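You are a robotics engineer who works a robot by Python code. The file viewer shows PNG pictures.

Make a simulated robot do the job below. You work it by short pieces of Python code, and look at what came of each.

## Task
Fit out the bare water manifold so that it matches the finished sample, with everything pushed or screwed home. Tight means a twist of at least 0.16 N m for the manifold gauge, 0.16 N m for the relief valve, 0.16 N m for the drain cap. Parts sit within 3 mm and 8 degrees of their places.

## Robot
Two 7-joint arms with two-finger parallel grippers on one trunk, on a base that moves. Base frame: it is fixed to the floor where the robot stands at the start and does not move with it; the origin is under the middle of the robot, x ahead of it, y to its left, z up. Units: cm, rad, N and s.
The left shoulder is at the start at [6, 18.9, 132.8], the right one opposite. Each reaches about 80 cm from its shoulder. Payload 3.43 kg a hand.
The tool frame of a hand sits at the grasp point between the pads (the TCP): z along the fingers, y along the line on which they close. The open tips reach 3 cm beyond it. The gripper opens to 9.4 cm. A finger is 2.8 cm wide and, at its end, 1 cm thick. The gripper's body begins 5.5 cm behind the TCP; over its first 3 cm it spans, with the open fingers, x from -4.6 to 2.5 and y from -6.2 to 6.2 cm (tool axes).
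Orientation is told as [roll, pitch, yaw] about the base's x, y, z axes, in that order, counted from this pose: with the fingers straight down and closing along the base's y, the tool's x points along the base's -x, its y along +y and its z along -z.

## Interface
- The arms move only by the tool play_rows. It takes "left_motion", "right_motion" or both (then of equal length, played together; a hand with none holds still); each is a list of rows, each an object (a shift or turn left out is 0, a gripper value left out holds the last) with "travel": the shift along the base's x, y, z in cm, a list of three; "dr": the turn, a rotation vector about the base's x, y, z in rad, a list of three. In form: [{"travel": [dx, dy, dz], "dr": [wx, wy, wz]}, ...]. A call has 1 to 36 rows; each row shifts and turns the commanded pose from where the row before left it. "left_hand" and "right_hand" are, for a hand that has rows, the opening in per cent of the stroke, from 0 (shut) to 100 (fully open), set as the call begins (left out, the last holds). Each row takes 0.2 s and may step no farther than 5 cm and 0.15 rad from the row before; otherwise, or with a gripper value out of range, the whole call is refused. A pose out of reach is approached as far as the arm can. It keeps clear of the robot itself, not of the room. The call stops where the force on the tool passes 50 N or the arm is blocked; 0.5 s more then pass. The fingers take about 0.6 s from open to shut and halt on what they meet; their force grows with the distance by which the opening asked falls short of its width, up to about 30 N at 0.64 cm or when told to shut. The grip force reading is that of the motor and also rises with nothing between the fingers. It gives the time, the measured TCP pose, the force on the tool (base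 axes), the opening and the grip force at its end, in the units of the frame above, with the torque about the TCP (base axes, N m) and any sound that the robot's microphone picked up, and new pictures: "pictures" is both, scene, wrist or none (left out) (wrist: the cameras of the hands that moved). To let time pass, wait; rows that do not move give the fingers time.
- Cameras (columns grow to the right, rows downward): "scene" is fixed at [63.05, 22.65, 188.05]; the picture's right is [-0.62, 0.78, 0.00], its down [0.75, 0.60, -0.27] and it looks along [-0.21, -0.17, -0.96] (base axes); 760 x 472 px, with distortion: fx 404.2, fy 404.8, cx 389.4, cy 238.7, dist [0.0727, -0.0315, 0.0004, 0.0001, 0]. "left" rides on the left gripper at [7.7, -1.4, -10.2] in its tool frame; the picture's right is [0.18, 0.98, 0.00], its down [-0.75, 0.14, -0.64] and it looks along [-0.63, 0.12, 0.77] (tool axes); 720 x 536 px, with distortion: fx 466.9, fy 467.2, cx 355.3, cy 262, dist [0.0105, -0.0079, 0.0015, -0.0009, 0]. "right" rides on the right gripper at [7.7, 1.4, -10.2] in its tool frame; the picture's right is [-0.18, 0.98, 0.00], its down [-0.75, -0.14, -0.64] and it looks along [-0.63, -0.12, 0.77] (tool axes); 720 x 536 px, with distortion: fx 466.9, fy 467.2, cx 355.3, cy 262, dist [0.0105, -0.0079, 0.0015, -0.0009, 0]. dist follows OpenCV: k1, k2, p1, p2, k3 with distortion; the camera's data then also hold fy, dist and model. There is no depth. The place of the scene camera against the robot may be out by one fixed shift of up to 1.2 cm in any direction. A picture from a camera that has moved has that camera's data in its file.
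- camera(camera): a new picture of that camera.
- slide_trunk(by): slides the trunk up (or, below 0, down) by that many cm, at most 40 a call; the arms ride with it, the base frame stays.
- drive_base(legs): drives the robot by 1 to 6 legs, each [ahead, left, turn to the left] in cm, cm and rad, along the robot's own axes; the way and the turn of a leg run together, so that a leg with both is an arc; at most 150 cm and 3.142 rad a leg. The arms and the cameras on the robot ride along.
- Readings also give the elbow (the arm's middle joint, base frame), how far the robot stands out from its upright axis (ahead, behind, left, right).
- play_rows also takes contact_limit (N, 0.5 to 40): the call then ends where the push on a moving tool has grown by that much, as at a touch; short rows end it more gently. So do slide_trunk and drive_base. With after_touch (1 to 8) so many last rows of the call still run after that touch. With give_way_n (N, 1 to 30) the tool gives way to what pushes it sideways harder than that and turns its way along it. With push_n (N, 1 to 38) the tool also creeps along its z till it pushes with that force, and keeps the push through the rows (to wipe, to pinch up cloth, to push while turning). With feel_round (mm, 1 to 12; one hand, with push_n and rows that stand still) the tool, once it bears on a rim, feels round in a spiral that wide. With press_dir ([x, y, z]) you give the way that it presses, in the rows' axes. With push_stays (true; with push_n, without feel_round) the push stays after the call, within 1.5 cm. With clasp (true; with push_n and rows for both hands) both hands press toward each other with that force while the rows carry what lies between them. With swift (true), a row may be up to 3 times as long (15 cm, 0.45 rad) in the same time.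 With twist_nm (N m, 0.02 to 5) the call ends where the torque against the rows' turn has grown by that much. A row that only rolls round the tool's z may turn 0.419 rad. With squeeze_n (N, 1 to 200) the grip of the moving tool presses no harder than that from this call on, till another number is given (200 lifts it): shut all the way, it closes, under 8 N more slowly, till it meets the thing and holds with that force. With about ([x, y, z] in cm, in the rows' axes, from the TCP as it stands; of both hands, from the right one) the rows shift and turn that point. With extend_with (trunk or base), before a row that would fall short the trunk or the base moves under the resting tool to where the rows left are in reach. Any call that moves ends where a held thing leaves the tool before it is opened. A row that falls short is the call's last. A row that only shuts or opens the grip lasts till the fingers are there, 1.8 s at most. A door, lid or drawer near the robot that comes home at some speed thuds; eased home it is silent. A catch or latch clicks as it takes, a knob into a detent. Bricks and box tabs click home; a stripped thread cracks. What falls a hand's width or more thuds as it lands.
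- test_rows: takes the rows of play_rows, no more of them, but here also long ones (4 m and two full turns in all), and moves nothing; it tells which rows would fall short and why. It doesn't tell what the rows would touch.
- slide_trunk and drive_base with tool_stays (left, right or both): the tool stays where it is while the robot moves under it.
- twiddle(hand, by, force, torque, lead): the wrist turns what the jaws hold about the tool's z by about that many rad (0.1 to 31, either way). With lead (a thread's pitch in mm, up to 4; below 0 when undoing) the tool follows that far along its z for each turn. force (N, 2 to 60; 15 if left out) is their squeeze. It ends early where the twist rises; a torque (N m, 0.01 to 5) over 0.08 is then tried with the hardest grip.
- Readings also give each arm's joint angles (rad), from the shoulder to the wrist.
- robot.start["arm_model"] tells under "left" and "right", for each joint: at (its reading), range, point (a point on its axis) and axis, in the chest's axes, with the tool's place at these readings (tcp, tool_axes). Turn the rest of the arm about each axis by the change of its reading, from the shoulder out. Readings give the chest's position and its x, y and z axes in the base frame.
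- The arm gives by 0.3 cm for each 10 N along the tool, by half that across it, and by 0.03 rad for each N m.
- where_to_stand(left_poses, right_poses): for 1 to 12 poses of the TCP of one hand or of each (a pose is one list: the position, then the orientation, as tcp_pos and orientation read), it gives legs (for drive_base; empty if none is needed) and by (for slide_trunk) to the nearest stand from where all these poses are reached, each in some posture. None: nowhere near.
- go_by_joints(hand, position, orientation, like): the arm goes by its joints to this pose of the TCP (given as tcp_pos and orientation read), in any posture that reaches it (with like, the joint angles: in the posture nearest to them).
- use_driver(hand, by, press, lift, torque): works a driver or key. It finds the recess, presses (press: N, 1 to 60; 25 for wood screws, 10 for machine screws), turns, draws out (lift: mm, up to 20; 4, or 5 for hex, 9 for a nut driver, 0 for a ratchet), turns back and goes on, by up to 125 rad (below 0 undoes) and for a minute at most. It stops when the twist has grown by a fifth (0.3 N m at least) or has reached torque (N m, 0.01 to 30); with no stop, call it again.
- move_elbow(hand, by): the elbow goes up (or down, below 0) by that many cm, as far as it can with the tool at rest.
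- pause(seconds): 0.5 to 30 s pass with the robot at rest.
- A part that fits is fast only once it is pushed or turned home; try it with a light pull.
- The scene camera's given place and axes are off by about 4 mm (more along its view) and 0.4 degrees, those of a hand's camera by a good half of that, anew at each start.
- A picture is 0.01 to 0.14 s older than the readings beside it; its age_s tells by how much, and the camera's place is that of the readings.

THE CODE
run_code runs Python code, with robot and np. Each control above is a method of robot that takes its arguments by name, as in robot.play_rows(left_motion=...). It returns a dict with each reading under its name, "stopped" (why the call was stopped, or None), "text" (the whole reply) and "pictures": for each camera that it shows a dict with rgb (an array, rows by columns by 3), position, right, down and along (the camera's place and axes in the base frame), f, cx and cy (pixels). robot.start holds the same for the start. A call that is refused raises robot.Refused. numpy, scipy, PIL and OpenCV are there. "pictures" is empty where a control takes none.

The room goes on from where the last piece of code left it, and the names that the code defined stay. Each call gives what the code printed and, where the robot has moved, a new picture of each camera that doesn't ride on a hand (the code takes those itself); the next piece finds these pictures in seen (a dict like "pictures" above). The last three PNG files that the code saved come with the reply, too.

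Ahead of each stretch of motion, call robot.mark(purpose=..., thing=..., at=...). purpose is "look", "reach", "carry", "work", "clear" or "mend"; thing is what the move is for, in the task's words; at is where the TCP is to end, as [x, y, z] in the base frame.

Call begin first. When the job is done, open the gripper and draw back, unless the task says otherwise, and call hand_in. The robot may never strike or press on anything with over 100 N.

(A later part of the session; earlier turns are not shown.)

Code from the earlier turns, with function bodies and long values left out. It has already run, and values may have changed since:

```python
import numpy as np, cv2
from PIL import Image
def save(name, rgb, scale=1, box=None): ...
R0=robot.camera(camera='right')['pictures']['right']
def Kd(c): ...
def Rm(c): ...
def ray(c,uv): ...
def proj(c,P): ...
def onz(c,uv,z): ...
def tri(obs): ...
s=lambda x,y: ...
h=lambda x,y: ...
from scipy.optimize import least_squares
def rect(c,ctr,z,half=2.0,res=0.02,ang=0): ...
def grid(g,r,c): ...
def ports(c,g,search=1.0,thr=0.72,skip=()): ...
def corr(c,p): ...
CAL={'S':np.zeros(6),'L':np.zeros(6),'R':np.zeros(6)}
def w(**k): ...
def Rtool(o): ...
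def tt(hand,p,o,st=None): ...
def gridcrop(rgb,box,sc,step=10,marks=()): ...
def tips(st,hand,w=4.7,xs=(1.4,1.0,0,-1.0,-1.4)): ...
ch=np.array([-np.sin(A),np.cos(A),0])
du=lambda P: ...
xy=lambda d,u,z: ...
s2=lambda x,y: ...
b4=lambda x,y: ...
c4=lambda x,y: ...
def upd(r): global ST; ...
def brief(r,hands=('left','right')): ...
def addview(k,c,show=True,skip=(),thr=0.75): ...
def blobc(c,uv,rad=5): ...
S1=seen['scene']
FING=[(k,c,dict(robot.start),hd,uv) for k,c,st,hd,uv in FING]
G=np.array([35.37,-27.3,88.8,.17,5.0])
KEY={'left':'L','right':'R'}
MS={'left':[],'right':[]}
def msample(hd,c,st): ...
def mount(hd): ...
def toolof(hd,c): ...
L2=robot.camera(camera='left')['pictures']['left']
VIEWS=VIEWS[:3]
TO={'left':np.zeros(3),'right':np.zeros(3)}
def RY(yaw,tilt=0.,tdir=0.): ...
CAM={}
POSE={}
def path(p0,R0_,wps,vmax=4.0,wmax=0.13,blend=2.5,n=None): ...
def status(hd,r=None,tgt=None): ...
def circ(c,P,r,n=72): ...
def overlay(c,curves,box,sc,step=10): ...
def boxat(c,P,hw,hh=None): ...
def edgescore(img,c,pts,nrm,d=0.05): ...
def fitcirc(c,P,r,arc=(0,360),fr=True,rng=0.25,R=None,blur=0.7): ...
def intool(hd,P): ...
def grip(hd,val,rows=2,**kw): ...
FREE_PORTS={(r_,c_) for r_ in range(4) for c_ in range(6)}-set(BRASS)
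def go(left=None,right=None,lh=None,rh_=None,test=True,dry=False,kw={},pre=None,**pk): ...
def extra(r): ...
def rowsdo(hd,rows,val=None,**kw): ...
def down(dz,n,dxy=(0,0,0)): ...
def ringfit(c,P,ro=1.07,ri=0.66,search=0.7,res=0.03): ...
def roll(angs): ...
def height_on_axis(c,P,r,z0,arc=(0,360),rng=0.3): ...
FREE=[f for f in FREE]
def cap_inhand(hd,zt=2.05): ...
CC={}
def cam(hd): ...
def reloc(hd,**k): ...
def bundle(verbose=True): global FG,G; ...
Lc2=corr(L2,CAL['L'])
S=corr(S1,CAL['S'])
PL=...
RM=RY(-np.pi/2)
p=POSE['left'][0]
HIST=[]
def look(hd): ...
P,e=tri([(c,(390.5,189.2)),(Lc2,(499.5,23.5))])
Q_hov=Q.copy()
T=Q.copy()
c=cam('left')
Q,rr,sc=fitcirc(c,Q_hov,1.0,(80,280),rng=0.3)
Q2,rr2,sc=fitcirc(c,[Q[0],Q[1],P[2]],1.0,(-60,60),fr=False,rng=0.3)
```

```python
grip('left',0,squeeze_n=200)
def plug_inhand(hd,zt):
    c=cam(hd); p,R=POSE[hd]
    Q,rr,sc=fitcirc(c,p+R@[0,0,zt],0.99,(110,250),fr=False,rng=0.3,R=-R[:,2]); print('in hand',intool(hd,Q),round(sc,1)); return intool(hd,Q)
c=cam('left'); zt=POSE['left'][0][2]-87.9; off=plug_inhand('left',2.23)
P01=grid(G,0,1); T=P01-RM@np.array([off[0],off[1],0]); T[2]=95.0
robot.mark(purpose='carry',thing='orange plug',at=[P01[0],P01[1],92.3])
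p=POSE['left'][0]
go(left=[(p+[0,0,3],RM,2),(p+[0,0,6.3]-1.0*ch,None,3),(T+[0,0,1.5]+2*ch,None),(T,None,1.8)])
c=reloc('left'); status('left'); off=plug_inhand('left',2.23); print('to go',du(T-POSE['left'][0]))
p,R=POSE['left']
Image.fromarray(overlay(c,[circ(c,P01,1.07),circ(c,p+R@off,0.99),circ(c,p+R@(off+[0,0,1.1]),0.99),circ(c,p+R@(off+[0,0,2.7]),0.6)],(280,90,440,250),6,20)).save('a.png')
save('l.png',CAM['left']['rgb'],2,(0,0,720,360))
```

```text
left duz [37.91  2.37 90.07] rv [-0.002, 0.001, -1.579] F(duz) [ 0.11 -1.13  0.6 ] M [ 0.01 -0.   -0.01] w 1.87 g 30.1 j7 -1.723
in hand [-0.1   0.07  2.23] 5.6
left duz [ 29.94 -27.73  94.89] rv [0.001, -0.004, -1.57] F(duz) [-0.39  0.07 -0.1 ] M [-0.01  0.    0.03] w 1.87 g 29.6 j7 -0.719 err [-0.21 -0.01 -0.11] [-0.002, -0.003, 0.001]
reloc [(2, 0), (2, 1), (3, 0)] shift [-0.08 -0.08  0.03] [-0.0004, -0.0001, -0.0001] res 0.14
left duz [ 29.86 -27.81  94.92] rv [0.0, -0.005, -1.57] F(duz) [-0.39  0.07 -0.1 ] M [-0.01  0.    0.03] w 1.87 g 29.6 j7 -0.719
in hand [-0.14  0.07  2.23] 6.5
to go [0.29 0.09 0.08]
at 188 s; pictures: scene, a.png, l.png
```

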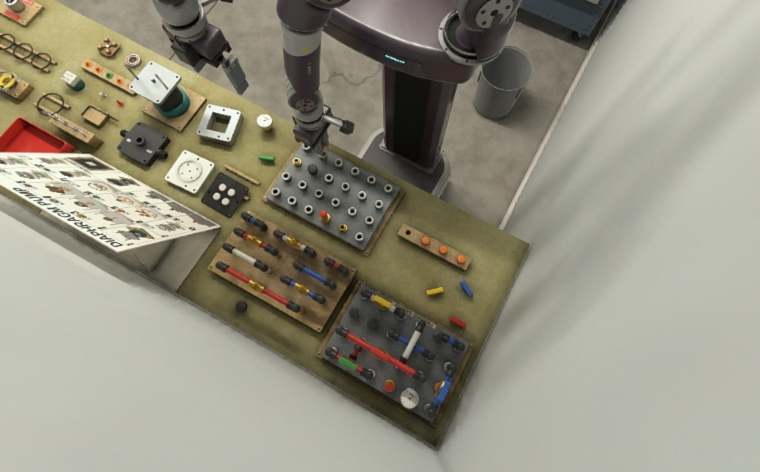

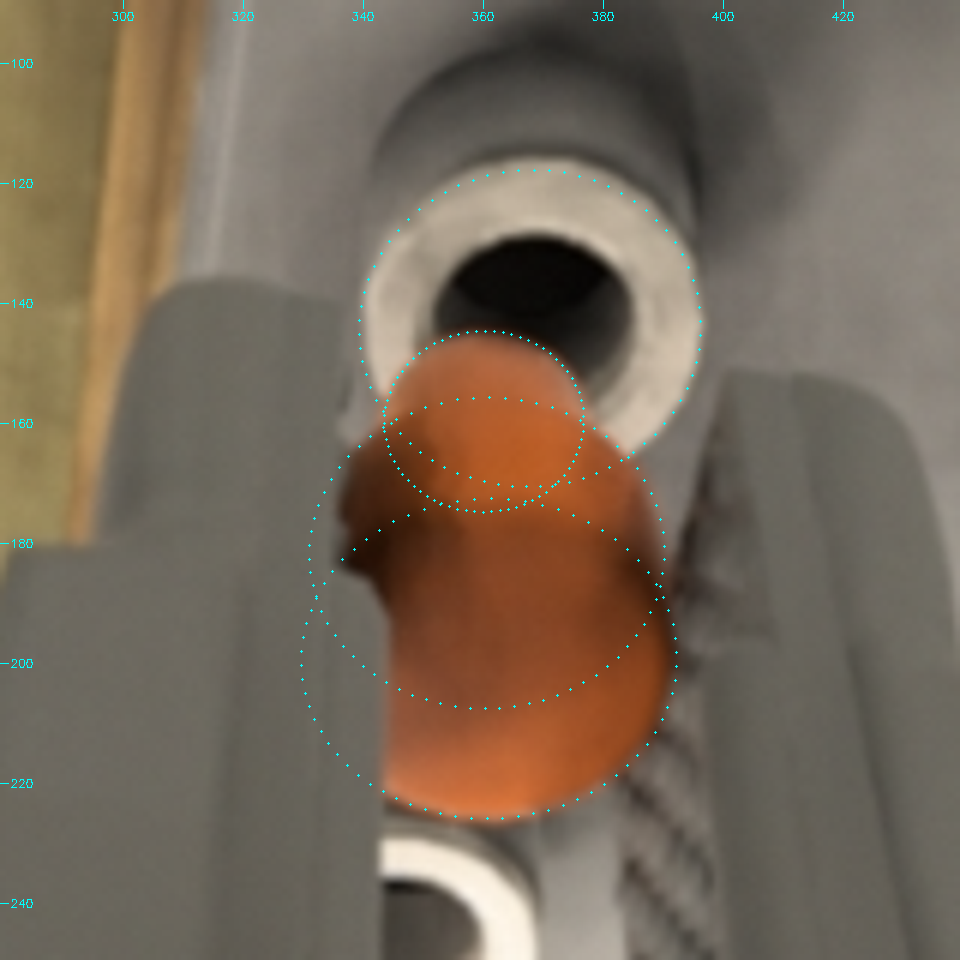

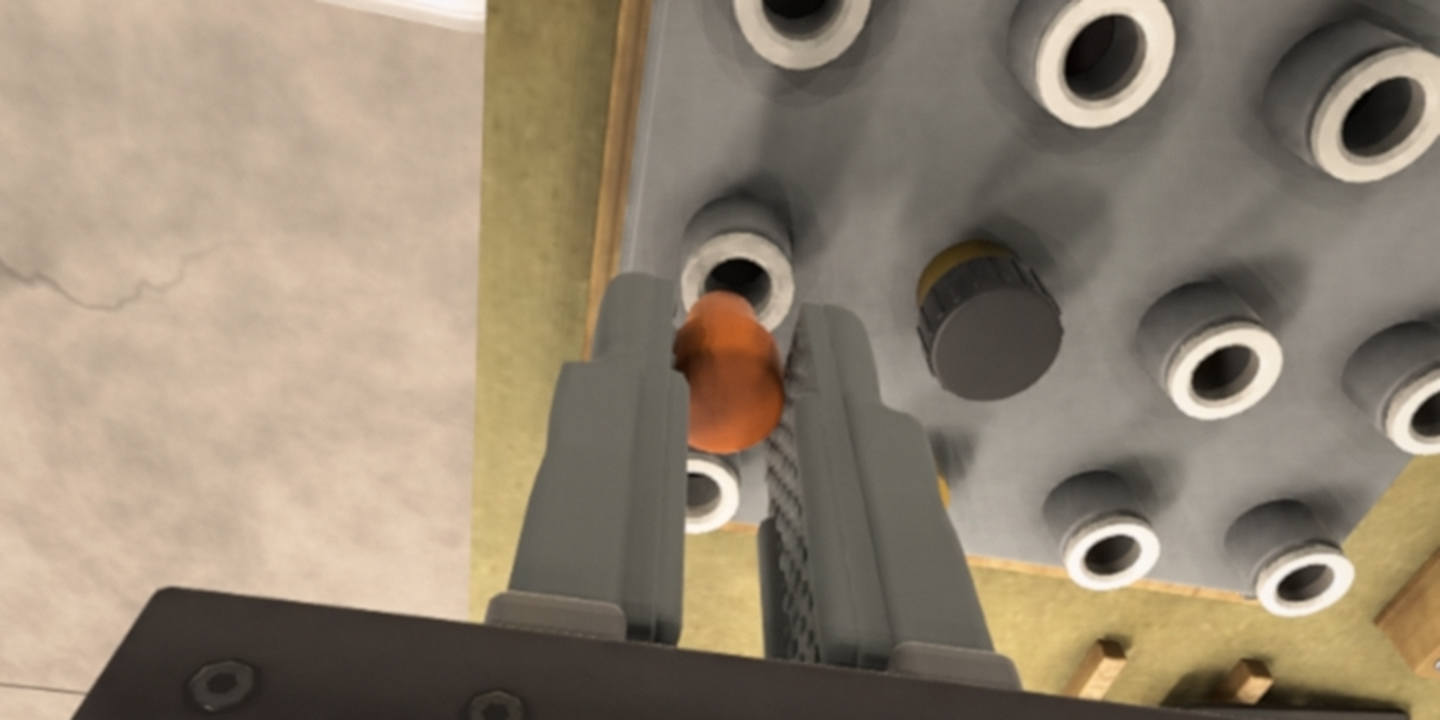

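```python
T=P01-RM@np.array([off[0],off[1],0]); e=T-POSE['left'][0]; e[2]=0; print(du(e))
r=rowsdo('left',down(0.45,2,e)+down(2.4,8),contact_limit=10)
c=reloc('left',keep=False); status('left'); off2=plug_inhand('left',2.23)
p,R=POSE['left']
Image.fromarray(overlay(c,[circ(c,P01,1.07),circ(c,p+R@off,0.99)],(280,90,440,250),6,20)).save('a.png')
```

```text
[0.29 0.13 0.  ]
  > heard: snap
  > stopped in row 10 (left hand): the force on the tool changed by as much as was asked; the commanded pose now lies on the row's line, as far along as the tool got
left duz [ 30.26 -27.71  92.28] rv [-0.0, -0.001, -1.571] F(duz) [-2.4   0.21  0.1 ] M [-0.03  0.11  0.  ] w 1.87 g 29.7 j7 -0.74
reloc [(1, 2), (2, 0), (2, 1), (3, 0)] shift [-0.07 -0.03  0.03] [-0.0006, -0.0004, 0.0013] res 0.19
left duz [ 30.19 -27.73  92.3 ] rv [-0.001, -0.002, -1.57] F(duz) [-2.4   0.21  0.1 ] M [-0.03  0.11  0.  ] w 1.87 g 29.7 j7 -0.74
in hand [-0.13  0.07  2.23] 6.4
at 191 s; pictures: scene, a.png
```

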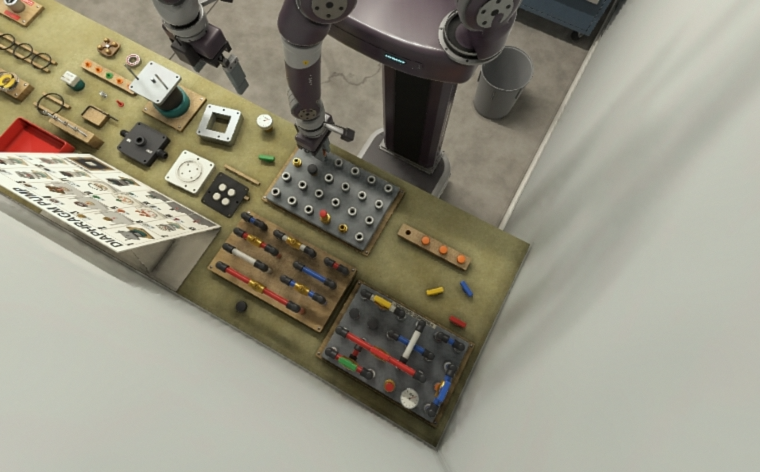

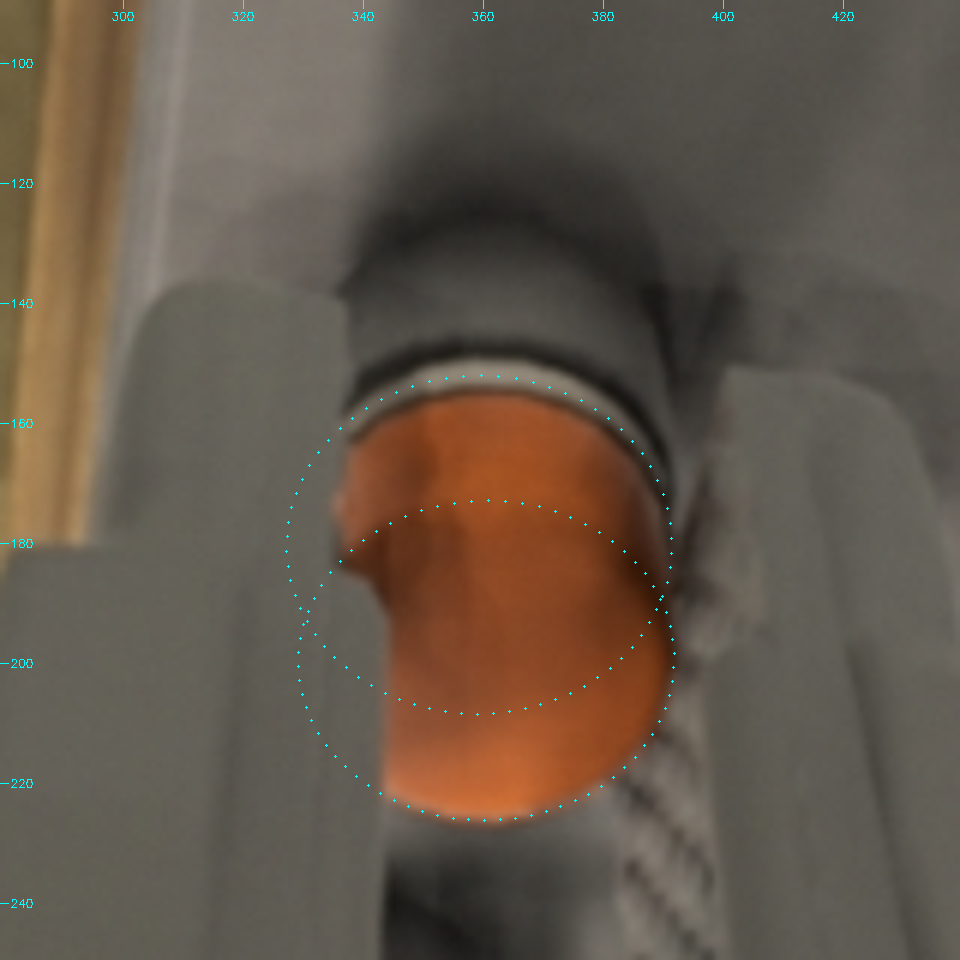

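```python
FREE_PORTS.discard((0,1))
def release(hd,val,thing,at):
    robot.mark(purpose='clear',thing=thing,at=list(map(float,at)))
    return grip(hd,val,rows=1)
def do_plug(u,key):
    hd='left'; Pp=xy(37.82,u,87.9); Pt=grid(G,*key)
    robot.mark(purpose='reach',thing='orange plug',at=(Pp+[0,0,2.05]).tolist())
    p=POSE[hd][0]
    go(left=[(p,RM),(p+[0,0,3.3],RM,2.5),(Pp+[0,0,7.5]-1.5*ch,None),(Pp+[0,0,4.5],None,2.5),(Pp+[0,0,2.05],None,1.6)],lh=38,blend=2.5)
    c=cam(hd); Q,rr,sc=fitcirc(c,Pp,0.99,(80,280),fr=False,rng=0.45); o=intool(hd,Q); print('plug in tool',o,round(sc,1))
    if abs(o[1])>0.2 or abs(o[0])>0.4 or abs(o[2]-2.05)>0.25:
        go(left=[(Q+[0,0,2.05],RM)]); c=cam(hd); Q,rr,sc=fitcirc(c,Pp,0.99,(80,280),fr=False,rng=0.45); o=intool(hd,Q); print('plug in tool',o)
    r=grip(hd,0); assert 1.7<r['left_width']<2.05
    zt=o[2]; off=plug_inhand(hd,zt)
    T=Pt-RM@np.array([off[0],off[1],0]); T[2]=Pt[2]+zt+2.7+1.0
    robot.mark(purpose='carry',thing='orange plug',at=[Pt[0],Pt[1],92.2])
    p=POSE[hd][0]
    go(left=[(p+[0,0,3],RM,2),(p+[0,0,6.3]-1.0*ch,None,3),(T+[0,0,1.5]+2*ch,None),(T,None,1.8)])
    c=reloc(hd); off=plug_inhand(hd,zt); p,R=POSE[hd]
    T=Pt-R@np.array([off[0],off[1],0]); e=T-p; e[2]=0; print('to go',du(e)); assert np.linalg.norm(e)<0.6
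    a=overlay(c,[circ(c,Pt,1.07),circ(c,p+R@off,0.99),circ(c,p+R@(off+[0,0,2.7]),0.6)],(280,90,440,250),4,20)
    h0=p[2]-zt-2.7-Pt[2]
    r=rowsdo(hd,down(h0-0.45,2,e)+down(2.55,9),contact_limit=12)
    c=reloc(hd,keep=False); status(hd); print('head bottom above rim',POSE[hd][0][2]-zt-1.1-Pt[2])
    Image.fromarray(np.hstack([a,overlay(c,[circ(c,Pt,1.07)],(280,90,440,250),4,20)])).save('a.png')
    FREE_PORTS.discard(key); return r
release('left',38,'orange plug',POSE['left'][0]+[0,0,3])
r=do_plug(7.2,(2,2))
```

```text
left duz [ 30.3  -27.57  92.3 ] rv [-0.003, 0.002, -1.57] F(duz) [ 0.31  0.05 -0.4 ] M [ 0.01 -0.01 -0.04] w 3.57 g 0.1 j7 -0.745
left duz [37.85  7.09 89.87] rv [0.004, -0.009, -1.569] F(duz) [-0.08  0.72  0.  ] M [ 0.01 -0.04  0.  ] w 3.57 g 0.1 j7 -1.372 err [ 0.03 -0.11 -0.08] [-0.003, -0.009, 0.001]
plug in tool [ 0.21 -0.02  1.97] 6.0
left duz [37.71  7.09 89.83] rv [0.002, -0.009, -1.572] F(duz) [-1.07  2.62 -0.5 ] M [ 0.39 -0.24 -0.16] w 3.4 g 30.3 j7 -1.374
Traceback (most recent call last):
  File "code38", line 29, in <module>
    r=do_plug(7.2,(2,2))
  File "code38", line 14, in do_plug
    r=grip(hd,0); assert 1.7<r['left_width']<2.05
                         ^^^^^^^^^^^^^^^^^^^^^^^^
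AssertionError
at 196 s; pictures: scene
```

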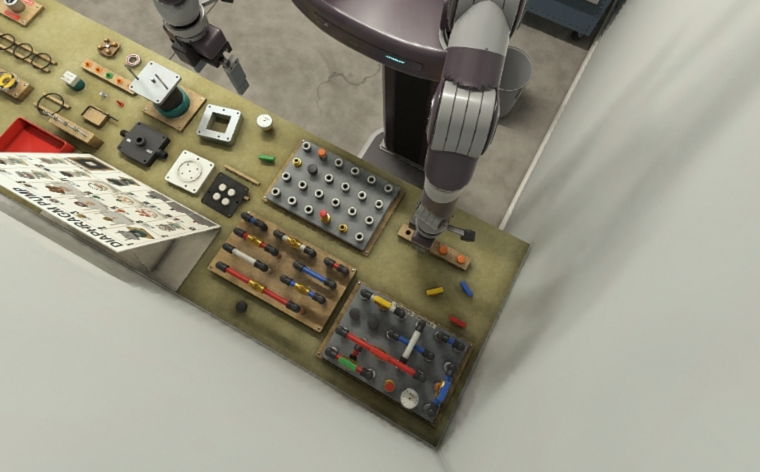

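```python
save('l.png',CAM['left']['rgb'],2,(0,0,720,360))
def do_plug(u,key,skip_reach=False):
    hd='left'; Pp=xy(37.82,u,87.9); Pt=grid(G,*key)
    if not skip_reach:
        robot.mark(purpose='reach',thing='orange plug',at=(Pp+[0,0,2.25]).tolist())
        p=POSE[hd][0]
        go(left=[(p+[0,0,3.3],RM,2.5),(Pp+[0,0,7.5]-1.5*ch,None),(Pp+[0,0,4.5],None,2.5),(Pp+[0,0,2.28],None,1.6)],lh=38,blend=2.5)
    c=cam(hd); Q,rr,sc=fitcirc(c,Pp,0.99,(80,280),fr=False,rng=0.45); o=intool(hd,Q); print('plug in tool',o,round(sc,1))
    if abs(o[1])>0.22 or abs(o[0])>0.4 or not 2.1<o[2]<2.5:
        go(left=[(Q+[0,0,2.28],RM)]); c=cam(hd); Q,rr,sc=fitcirc(c,Pp,0.99,(80,280),fr=False,rng=0.45); o=intool(hd,Q); print('plug in tool',o)
    r=grip(hd,0); assert 1.7<r['left_width']<2.05
    zt=o[2]; off=plug_inhand(hd,zt)
    T=Pt-RM@np.array([off[0],off[1],0]); T[2]=Pt[2]+zt+2.7+1.0
    robot.mark(purpose='carry',thing='orange plug',at=[Pt[0],Pt[1],92.3])
    p=POSE[hd][0]
    go(left=[(p+[0,0,3],RM,2),(p+[0,0,6.3]-1.0*ch,None,3),(T+[0,0,1.5]+2*ch,None),(T,None,1.8)])
    c=reloc(hd); off=plug_inhand(hd,zt); p,R=POSE[hd]
    T=Pt-R@np.array([off[0],off[1],0]); e=T-p; e[2]=0; print('to go',du(e)); assert np.linalg.norm(e)<0.6
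    a=overlay(c,[circ(c,Pt,1.07),circ(c,p+R@off,0.99),circ(c,p+R@(off+[0,0,2.7]),0.6)],(280,90,440,250),4,20)
    h0=p[2]-zt-2.7-Pt[2]
    r=rowsdo(hd,down(h0-0.45,2,e)+down(2.6,9),contact_limit=12)
    c=reloc(hd,keep=False); status(hd); print('head bottom above rim',POSE[hd][0][2]-zt-1.1-Pt[2])
    Image.fromarray(np.hstack([a,overlay(c,[circ(c,Pt,1.07)],(280,90,440,250),4,20)])).save('a.png')
    FREE_PORTS.discard(key); return r
robot.mark(purpose='mend',thing='orange plug',at=xy(37.82,7.25,90.15).tolist())
rowsdo('left',[{'travel':[0,0,0]},{'travel':(np.array([0,0,0.36])+0.12*ch).tolist()}],val=42)
r=do_plug(7.2,(2,2),True)
```

```text
left duz [37.81  7.12 90.3 ] rv [0.002, -0.008, -1.572] F(duz) [-0.23  0.44  0.  ] M [-0.01 -0.02  0.01] w 3.92 g 0.0 j7 -1.372
plug in tool [ 0.01 -0.03  2.4 ] 6.1
left duz [37.8   7.2  90.39] rv [0.008, -0.009, -1.571] F(duz) [-0.19  0.64 -0.3 ] M [0.02 0.01 0.  ] w 1.88 g 30.0 j7 -1.377
in hand [-0.02  0.07  2.4 ] 5.6
left duz [ 40.11 -22.72  94.96] rv [0.002, 0.005, -1.574] F(duz) [ 0.04 -1.53 -0.1 ] M [ 0.02 -0.04  0.  ] w 1.88 g 30.0 j7 -1.0 err [-0.03  0.08 -0.13] [0.004, 0.002, -0.003]
reloc [(0, 2), (1, 2), (3, 2)] shift [-0.09 -0.07  0.01] [-0.0001, 0.0006, 0.0003] res 0.14
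in hand [-0.03  0.07  2.4 ] 6.9
to go [ 0.12 -0.01  0.  ]
  > heard: snap
  > stopped in row 11 (left hand): the force on the tool changed by as much as was asked; the commanded pose now lies on the row's line, as far along as the tool got
left duz [ 40.05 -22.84  92.56] rv [0.003, -0.001, -1.571] F(duz) [-0.99 -1.05  3.  ] M [-0.01 -0.04 -0.01] w 1.88 g 29.8 j7 -0.997
reloc [(0, 2), (1, 2), (3, 2)] shift [ 0.09  0.03 -0.02] [0.0, 0.0004, -0.0005] res 0.51
left duz [ 40.14 -22.81  92.54] rv [0.003, -0.0, -1.572] F(duz) [-0.99 -1.05  3.  ] M [-0.01 -0.04 -0.01] w 1.88 g 29.8 j7 -0.997
head bottom above rim 0.048489551317132396
at 205 s; pictures: scene, l.png, a.png
```

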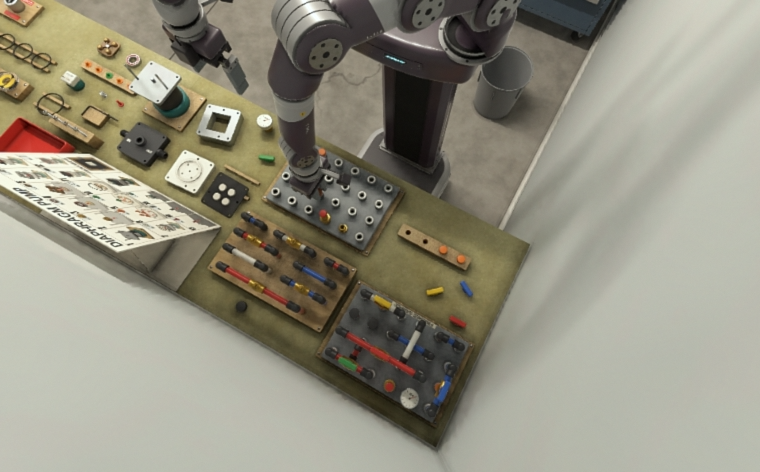

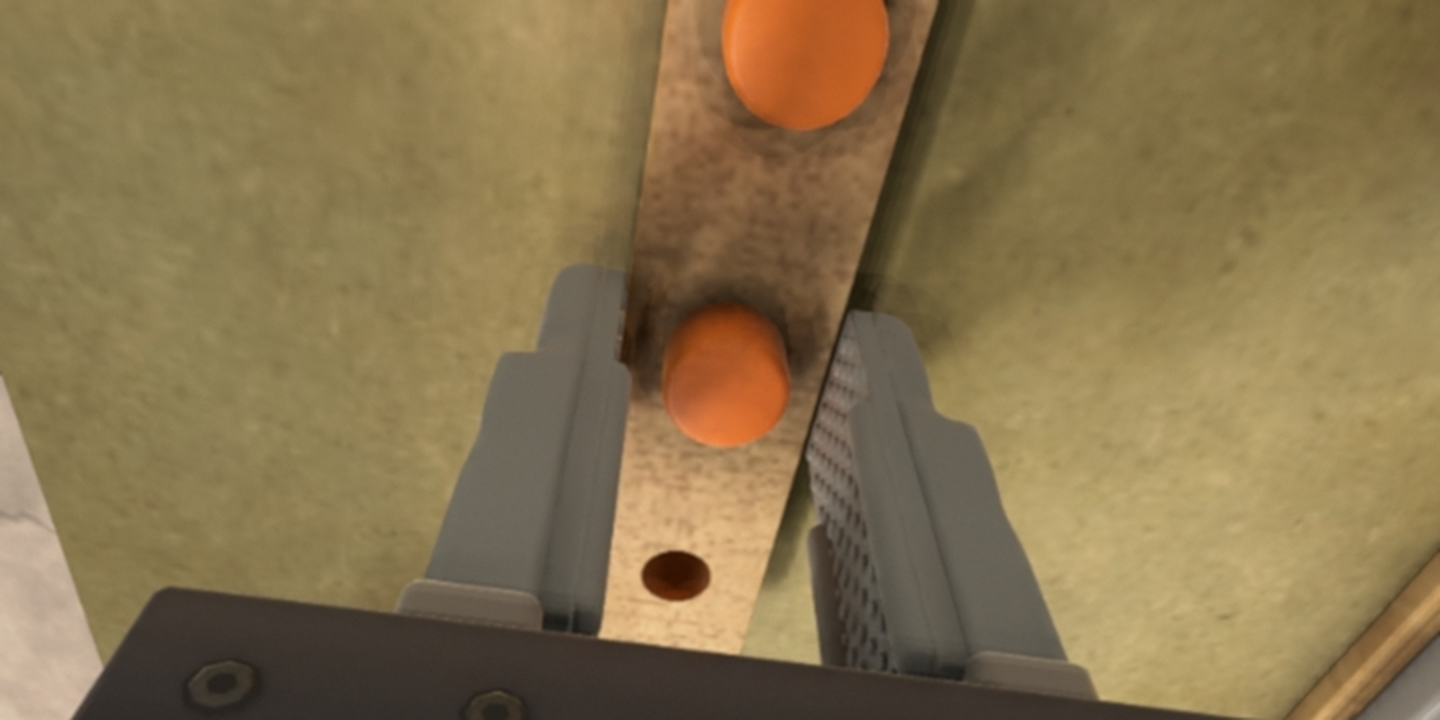

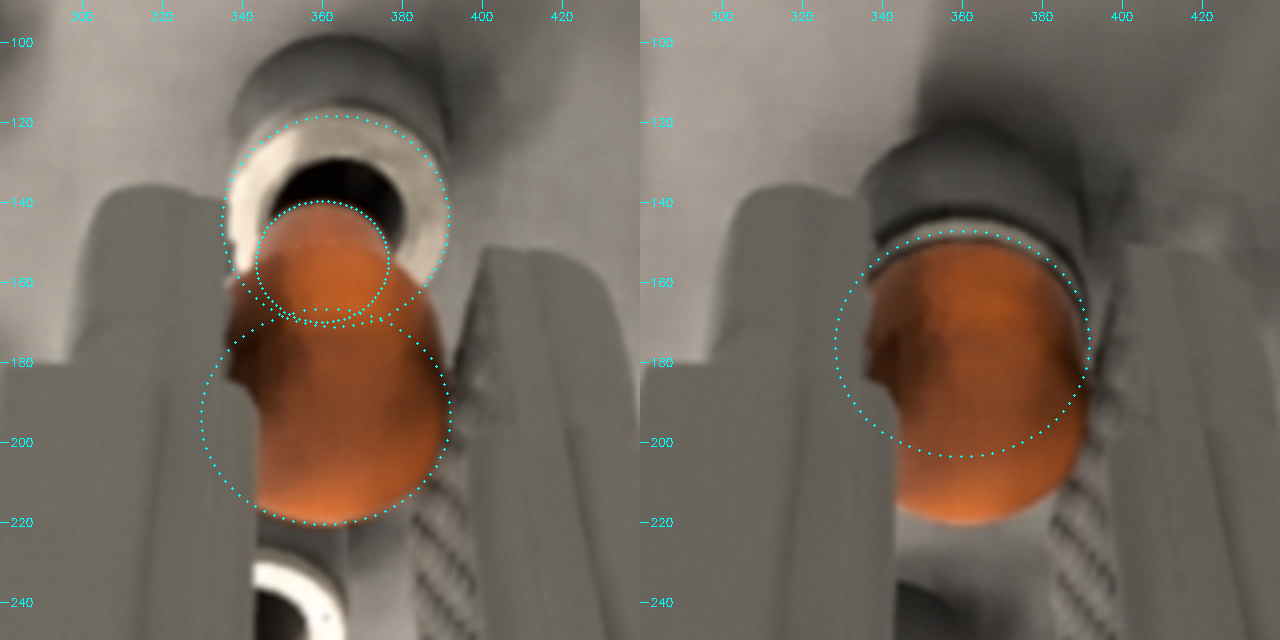

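```python
release('left',38,'orange plug',POSE['left'][0]+[0,0,3])
r=do_plug(12.2,(1,3))
```

```text
left duz [ 40.22 -22.57  92.51] rv [0.003, 0.004, -1.569] F(duz) [-0.11  1.13  0.6 ] M [-0.    0.04  0.03] w 3.56 g 0.1 j7 -0.997
left duz [38.07 11.99 90.12] rv [-0.006, 0.004, -1.572] F(duz) [ 0.15 -0.33  1.2 ] M [ 0.07 -0.03 -0.03] w 3.56 g 0.1 j7 -2.026 err [ 0.25 -0.21 -0.06] [-0.002, 0.006, -0.001]
plug in tool [ 0.34 -0.19  2.22] 6.4
left duz [37.78 11.86 90.2 ] rv [-0.012, 0.003, -1.572] F(duz) [-2.74  0.57  1.6 ] M [-0.    0.09  0.  ] w 1.87 g 29.5 j7 -2.009
in hand [0.37 0.08 2.22] 5.4
left duz [ 35.33 -18.02  94.94] rv [0.005, -0.002, -1.573] F(duz) [0.2  0.57 0.2 ] M [-0.01  0.03 -0.02] w 1.87 g 30.1 j7 -1.478 err [0.19 0.17 0.04] [0.002, -0.004, -0.002]
reloc [(0, 2), (0, 3), (2, 3), (3, 2)] shift [-0.1   0.01 -0.05] [0.0005, 0.0003, 0.0007] res 0.29
in hand [0.36 0.07 2.22] 6.7
to go [-0.08 -0.17  0.  ]
  > heard: snap
  > stopped in row 11 (left hand): the force on the tool changed by as much as was asked; the commanded pose now lies on the row's line, as far along as the tool got
left duz [ 35.29 -17.98  92.37] rv [0.007, -0.005, -1.568] F(duz) [ 2.3   2.14 -1.  ] M [-0.03  0.04 -0.01] w 1.87 g 30.2 j7 -1.438
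reloc [(0, 2), (0, 3), (2, 3), (3, 2)] shift [-0.2  -0.16  0.07] [0.0002, -0.0003, -0.0003] res 0.27
left duz [ 35.09 -18.14  92.44] rv [0.008, -0.005, -1.569] F(duz) [ 2.3   2.14 -1.  ] M [-0.03  0.04 -0.01] w 1.87 g 30.2 j7 -1.438
head bottom above rim 0.1353758818503792
at 216 s; pictures: scene, a.png
```

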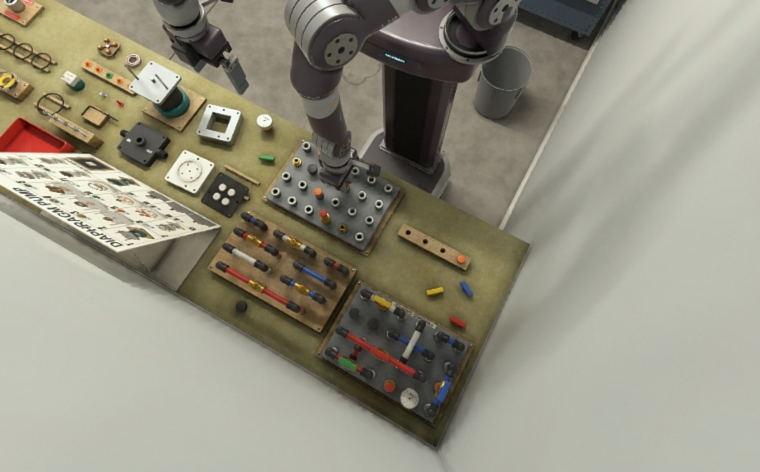

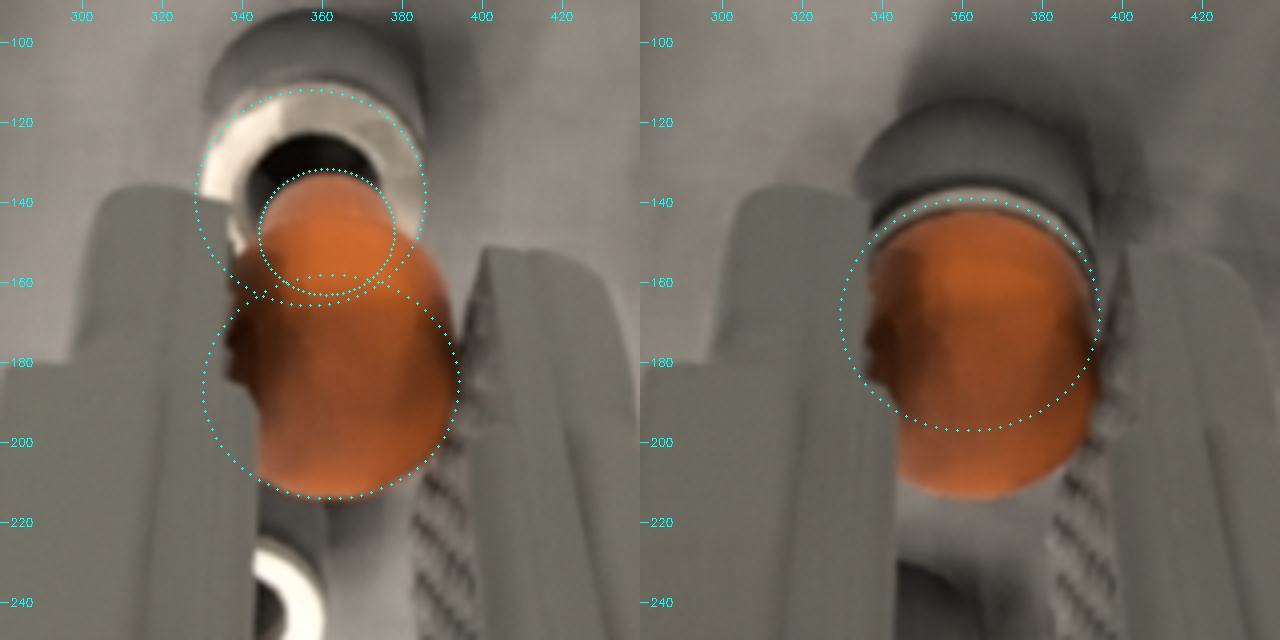

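```python
release('left',38,'orange plug',POSE['left'][0]+[0,0,3]); reloc('left',keep=False)
r=do_plug(17.2,(2,5))
save('l.png',CAM['left']['rgb'],2,(0,0,720,360))
```

```text
left duz [ 35.07 -18.18  92.43] rv [0.006, -0.001, -1.57] F(duz) [0.53 1.33 0.3 ] M [-0.02  0.   -0.02] w 3.56 g 0.1 j7 -1.436
reloc [(0, 3), (1, 2), (2, 3), (3, 2)] shift [-0.05 -0.03 -0.01] [0.0, -0.0003, 0.0005] res 0.35
left duz [37.76 17.12 90.18] rv [-0.003, -0.001, -1.572] F(duz) [-0.24  0.35 -0.2 ] M [-0.01 -0.04  0.02] w 3.56 g 0.1 j7 -2.147 err [-0.06 -0.08  0.  ] [-0.003, 0.001, -0.001]
plug in tool [0.14 0.01 2.28] 6.3
left duz [37.73 17.11 90.19] rv [-0.005, -0.0, -1.572] F(duz) [-1.68  0.29  0.8 ] M [-0.03 -0.   -0.01] w 1.84 g 29.7 j7 -2.143
in hand [0.15 0.09 2.28] 5.4
left duz [40.18 -7.83 95.06] rv [0.002, -0.003, -1.573] F(duz) [0.72 0.08 0.1 ] M [ 0.01 -0.02 -0.01] w 1.84 g 29.6 j7 -1.391 err [0.05 0.16 0.09] [-0.001, -0.003, -0.002]
reloc [(0, 4), (0, 5), (1, 4), (1, 5), (3, 5)] shift [-0.07 -0.17  0.02] [0.0002, 0.0003, 0.0005] res 0.34
in hand [0.14 0.08 2.28] 5.9
to go [0.03 0.03 0.  ]
  > heard: snap
  > stopped in row 11 (left hand): the force on the tool changed by as much as was asked; the commanded pose now lies on the row's line, as far along as the tool got
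left duz [40.09 -7.78 92.68] rv [0.001, -0.002, -1.571] F(duz) [-2.6   0.24  2.7 ] M [-0.02  0.    0.02] w 1.84 g 30.2 j7 -1.4
reloc [(0, 4), (0, 5), (1, 4), (1, 5), (3, 5)] shift [ 0.01 -0.1  -0.12] [0.0004, 0.0, -0.0005] res 0.33
left duz [40.1  -7.89 92.56] rv [0.001, -0.002, -1.571] F(duz) [-2.6   0.24  2.7 ] M [-0.02  0.    0.02] w 1.84 g 30.2 j7 -1.4
head bottom above rim 0.18833194391565655
at 228 s; pictures: scene, a.png, l.png
```

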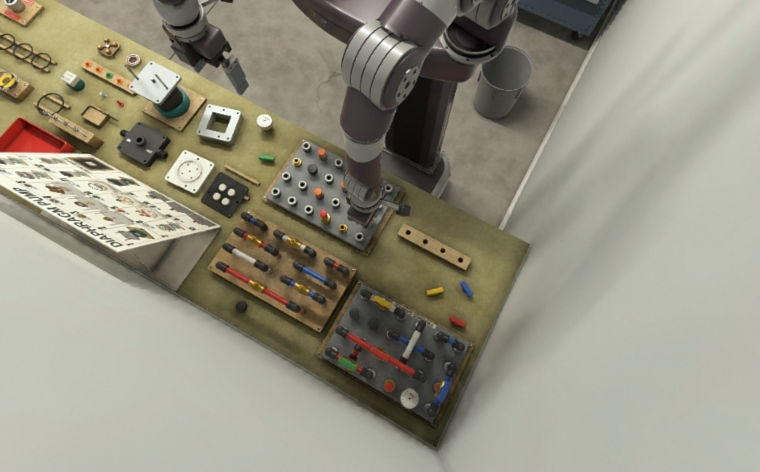

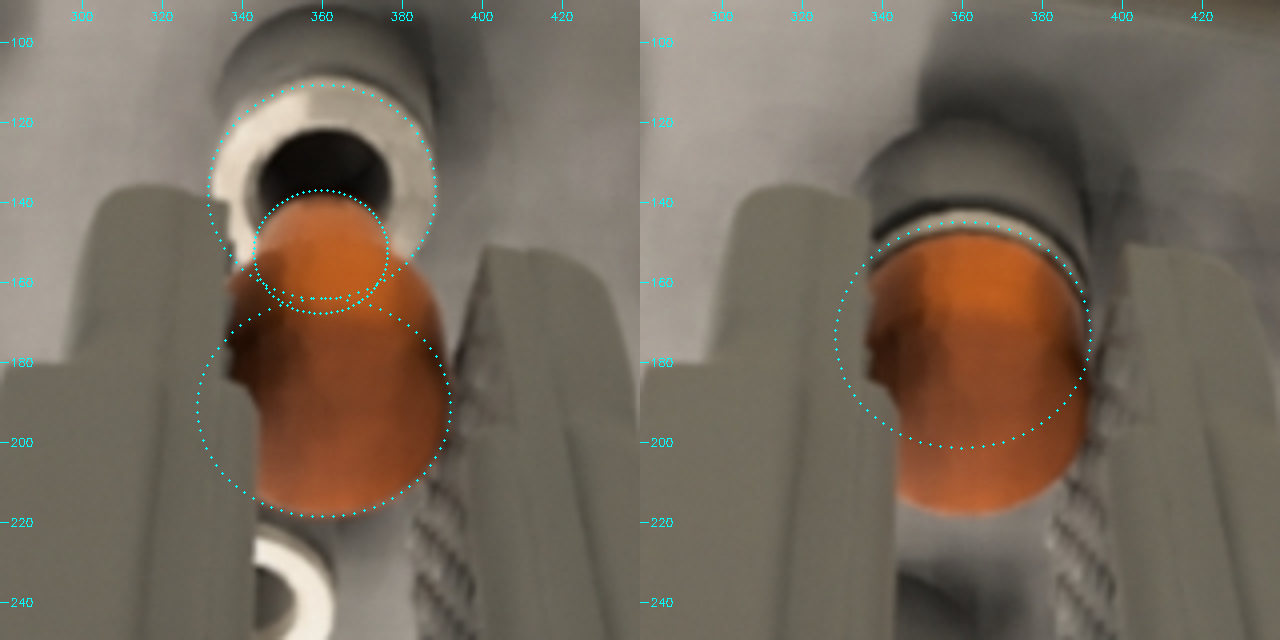

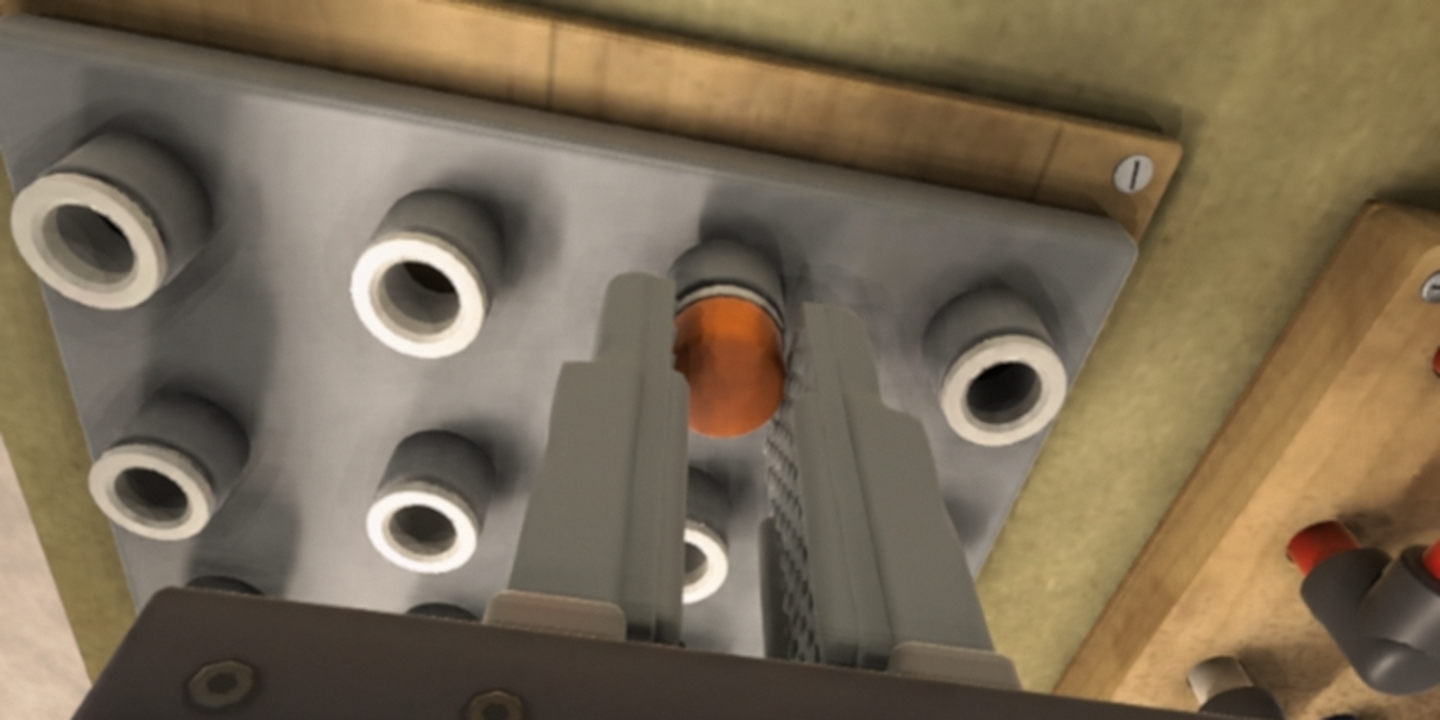

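```python
release('left',38,'orange plug',POSE['left'][0]+[0,0,4]); reloc('left',keep=False,show=False); look('right')
GAUGE=xy(29.33,-46.73,88.53); RG=RY(2.4)
robot.mark(purpose='reach',thing='manifold gauge',at=(GAUGE+[0,0,2.0]).tolist())
p=POSE['left'][0]
go(left=[(p+[0,0,5],RM,2.0),(xy(44,7,101),None,1.2)],right=[(GAUGE+[0,0,12],RG),(GAUGE+[0,0,7],None,3)],rh_=62,wmax=0.145)
c=cam('right')
Q,rr,sc=fitcirc(c,GAUGE,2.0,(90,270),rng=0.4); print(du(Q),rr,sc,intool('right',Q))
Image.fromarray(np.hstack([overlay(c,[],boxat(c,Q,80),5),overlay(c,[circ(c,Q,rr),circ(c,Q-[0,0,1.2],rr),circ(c,[Q[0],Q[1],85],1.27)],boxat(c,Q,80),5)])).save('a.png')
save('r.png',CAM['right']['rgb'],2,(0,0,720,360))
```

```text
left duz [40.21 -7.9  92.57] rv [0.001, -0.003, -1.571] F(duz) [ 0.05  0.3  -0.6 ] M [ 0.03  0.05 -0.01] w 3.55 g 0.2 j7 -1.396
left duz [ 44.05   7.02 101.1 ] rv [0.001, -0.002, -1.571] F(duz) [-0.54 -0.21 -0.6 ] M [ 0.02 -0.01  0.01] w 3.55 g 0.1 j7 -1.815 err [0.05 0.02 0.1 ] [-0.001, -0.002, -0.0]
right duz [ 29.34 -46.52  95.55] rv [0.005, -0.004, 2.403] F(duz) [-0.23 -0.16 -0.2 ] M [-0.01 -0.01  0.03] w 5.8 g 0.0 j7 -2.684 err [0.01 0.21 0.02] [0.005, 0.003, 0.003]
[ 29.08 -46.58  88.53] 1.8961893164539654 11.003454208374023 [-0.12  0.23  7.02]
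at 234 s; pictures: scene, a.png, r.png
```

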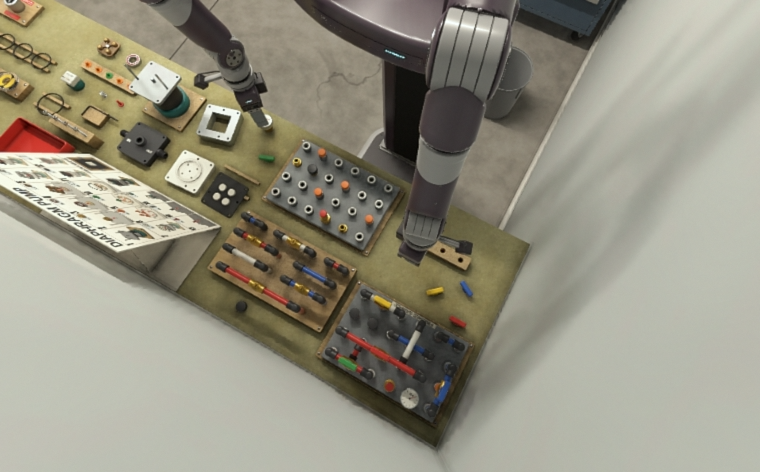

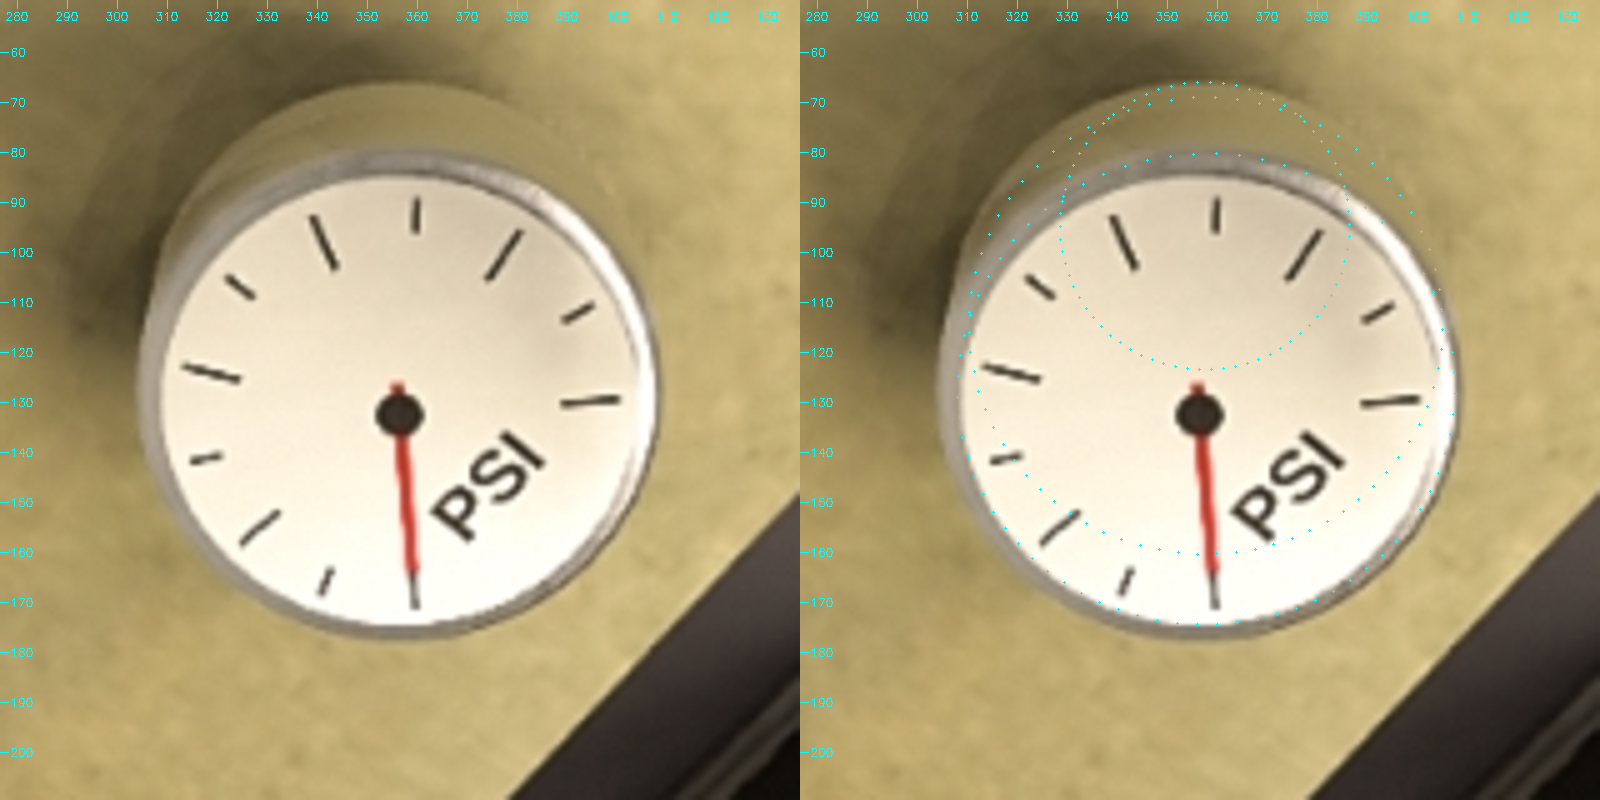

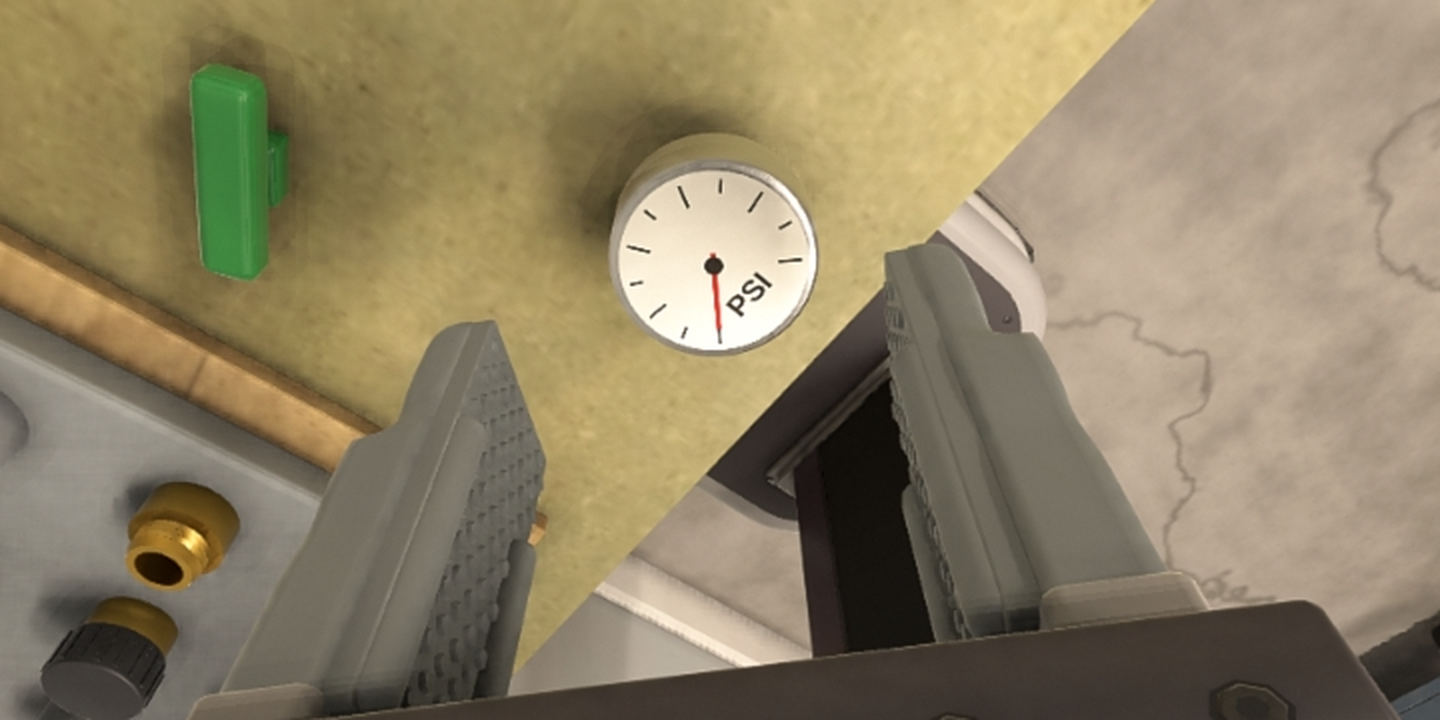

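```python
Rc0=corr(R0,CAL['R'])
P,e=tri([(c,(356.5,132.3)),(Rc0,(137.4,82.2))]); print(du(P),e)
P_,e=tri([(c,(356.5,132.3)),(Rc0,(137.4,82.2)),(S,(264,120))]); print(du(P_),e)
ZH=P_[2]; hub=onz(c,(356.5,132.3),ZH); print(du(hub),intool('right',hub))
c_h=c; p_h=POSE['right'][0].copy()
go(right=[(hub+[0,0,1.85],RG,1.8)])
def findhub(c,P):
    u,v=proj(c,P); x0,y0=int(u)-14,int(v)-14
    im=np.asarray(c['rgb']).astype(np.float32)[y0:y0+29,x0:x0+29,0]
    wgt=np.clip(0.5*(im.max()+im.min())-im,0,None)*(im<im.min()+0.3*(im.max()-im.min()))
    yy,xx=np.mgrid[:29,:29]; return np.array([x0+(wgt*xx).sum()/wgt.sum(),y0+(wgt*yy).sum()/wgt.sum()])
c=cam('right'); uv=findhub(c,hub); print(uv,intool('right',onz(c,uv,ZH)),du(onz(c,uv,ZH)))
save('r.png',CAM['right']['rgb'],2,(0,0,720,360))
```

```text
[ 29.24 -46.62  88.94] [array([-1.5, -0.4]), array([-0.7, -0.5])]
[ 29.26 -46.61  88.84] [array([-2.2, -1.5]), array([ 0.1, -0.7]), array([-0.1, -0.3])]
[ 29.16 -46.61  88.84] [-0.04  0.2   6.71]
right duz [ 29.14 -46.57  90.53] rv [0.002, 0.006, 2.404] F(duz) [-0.2  -0.57  0.3 ] M [ 0.01 -0.01  0.  ] w 5.8 g 0.0 j7 -2.707 err [-0.02  0.04 -0.16] [-0.004, 0.003, 0.004]
[350.3  202.68] [0.1  0.   1.69] [ 29.21 -46.65  88.84]
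at 235 s; pictures: scene, r.png
```

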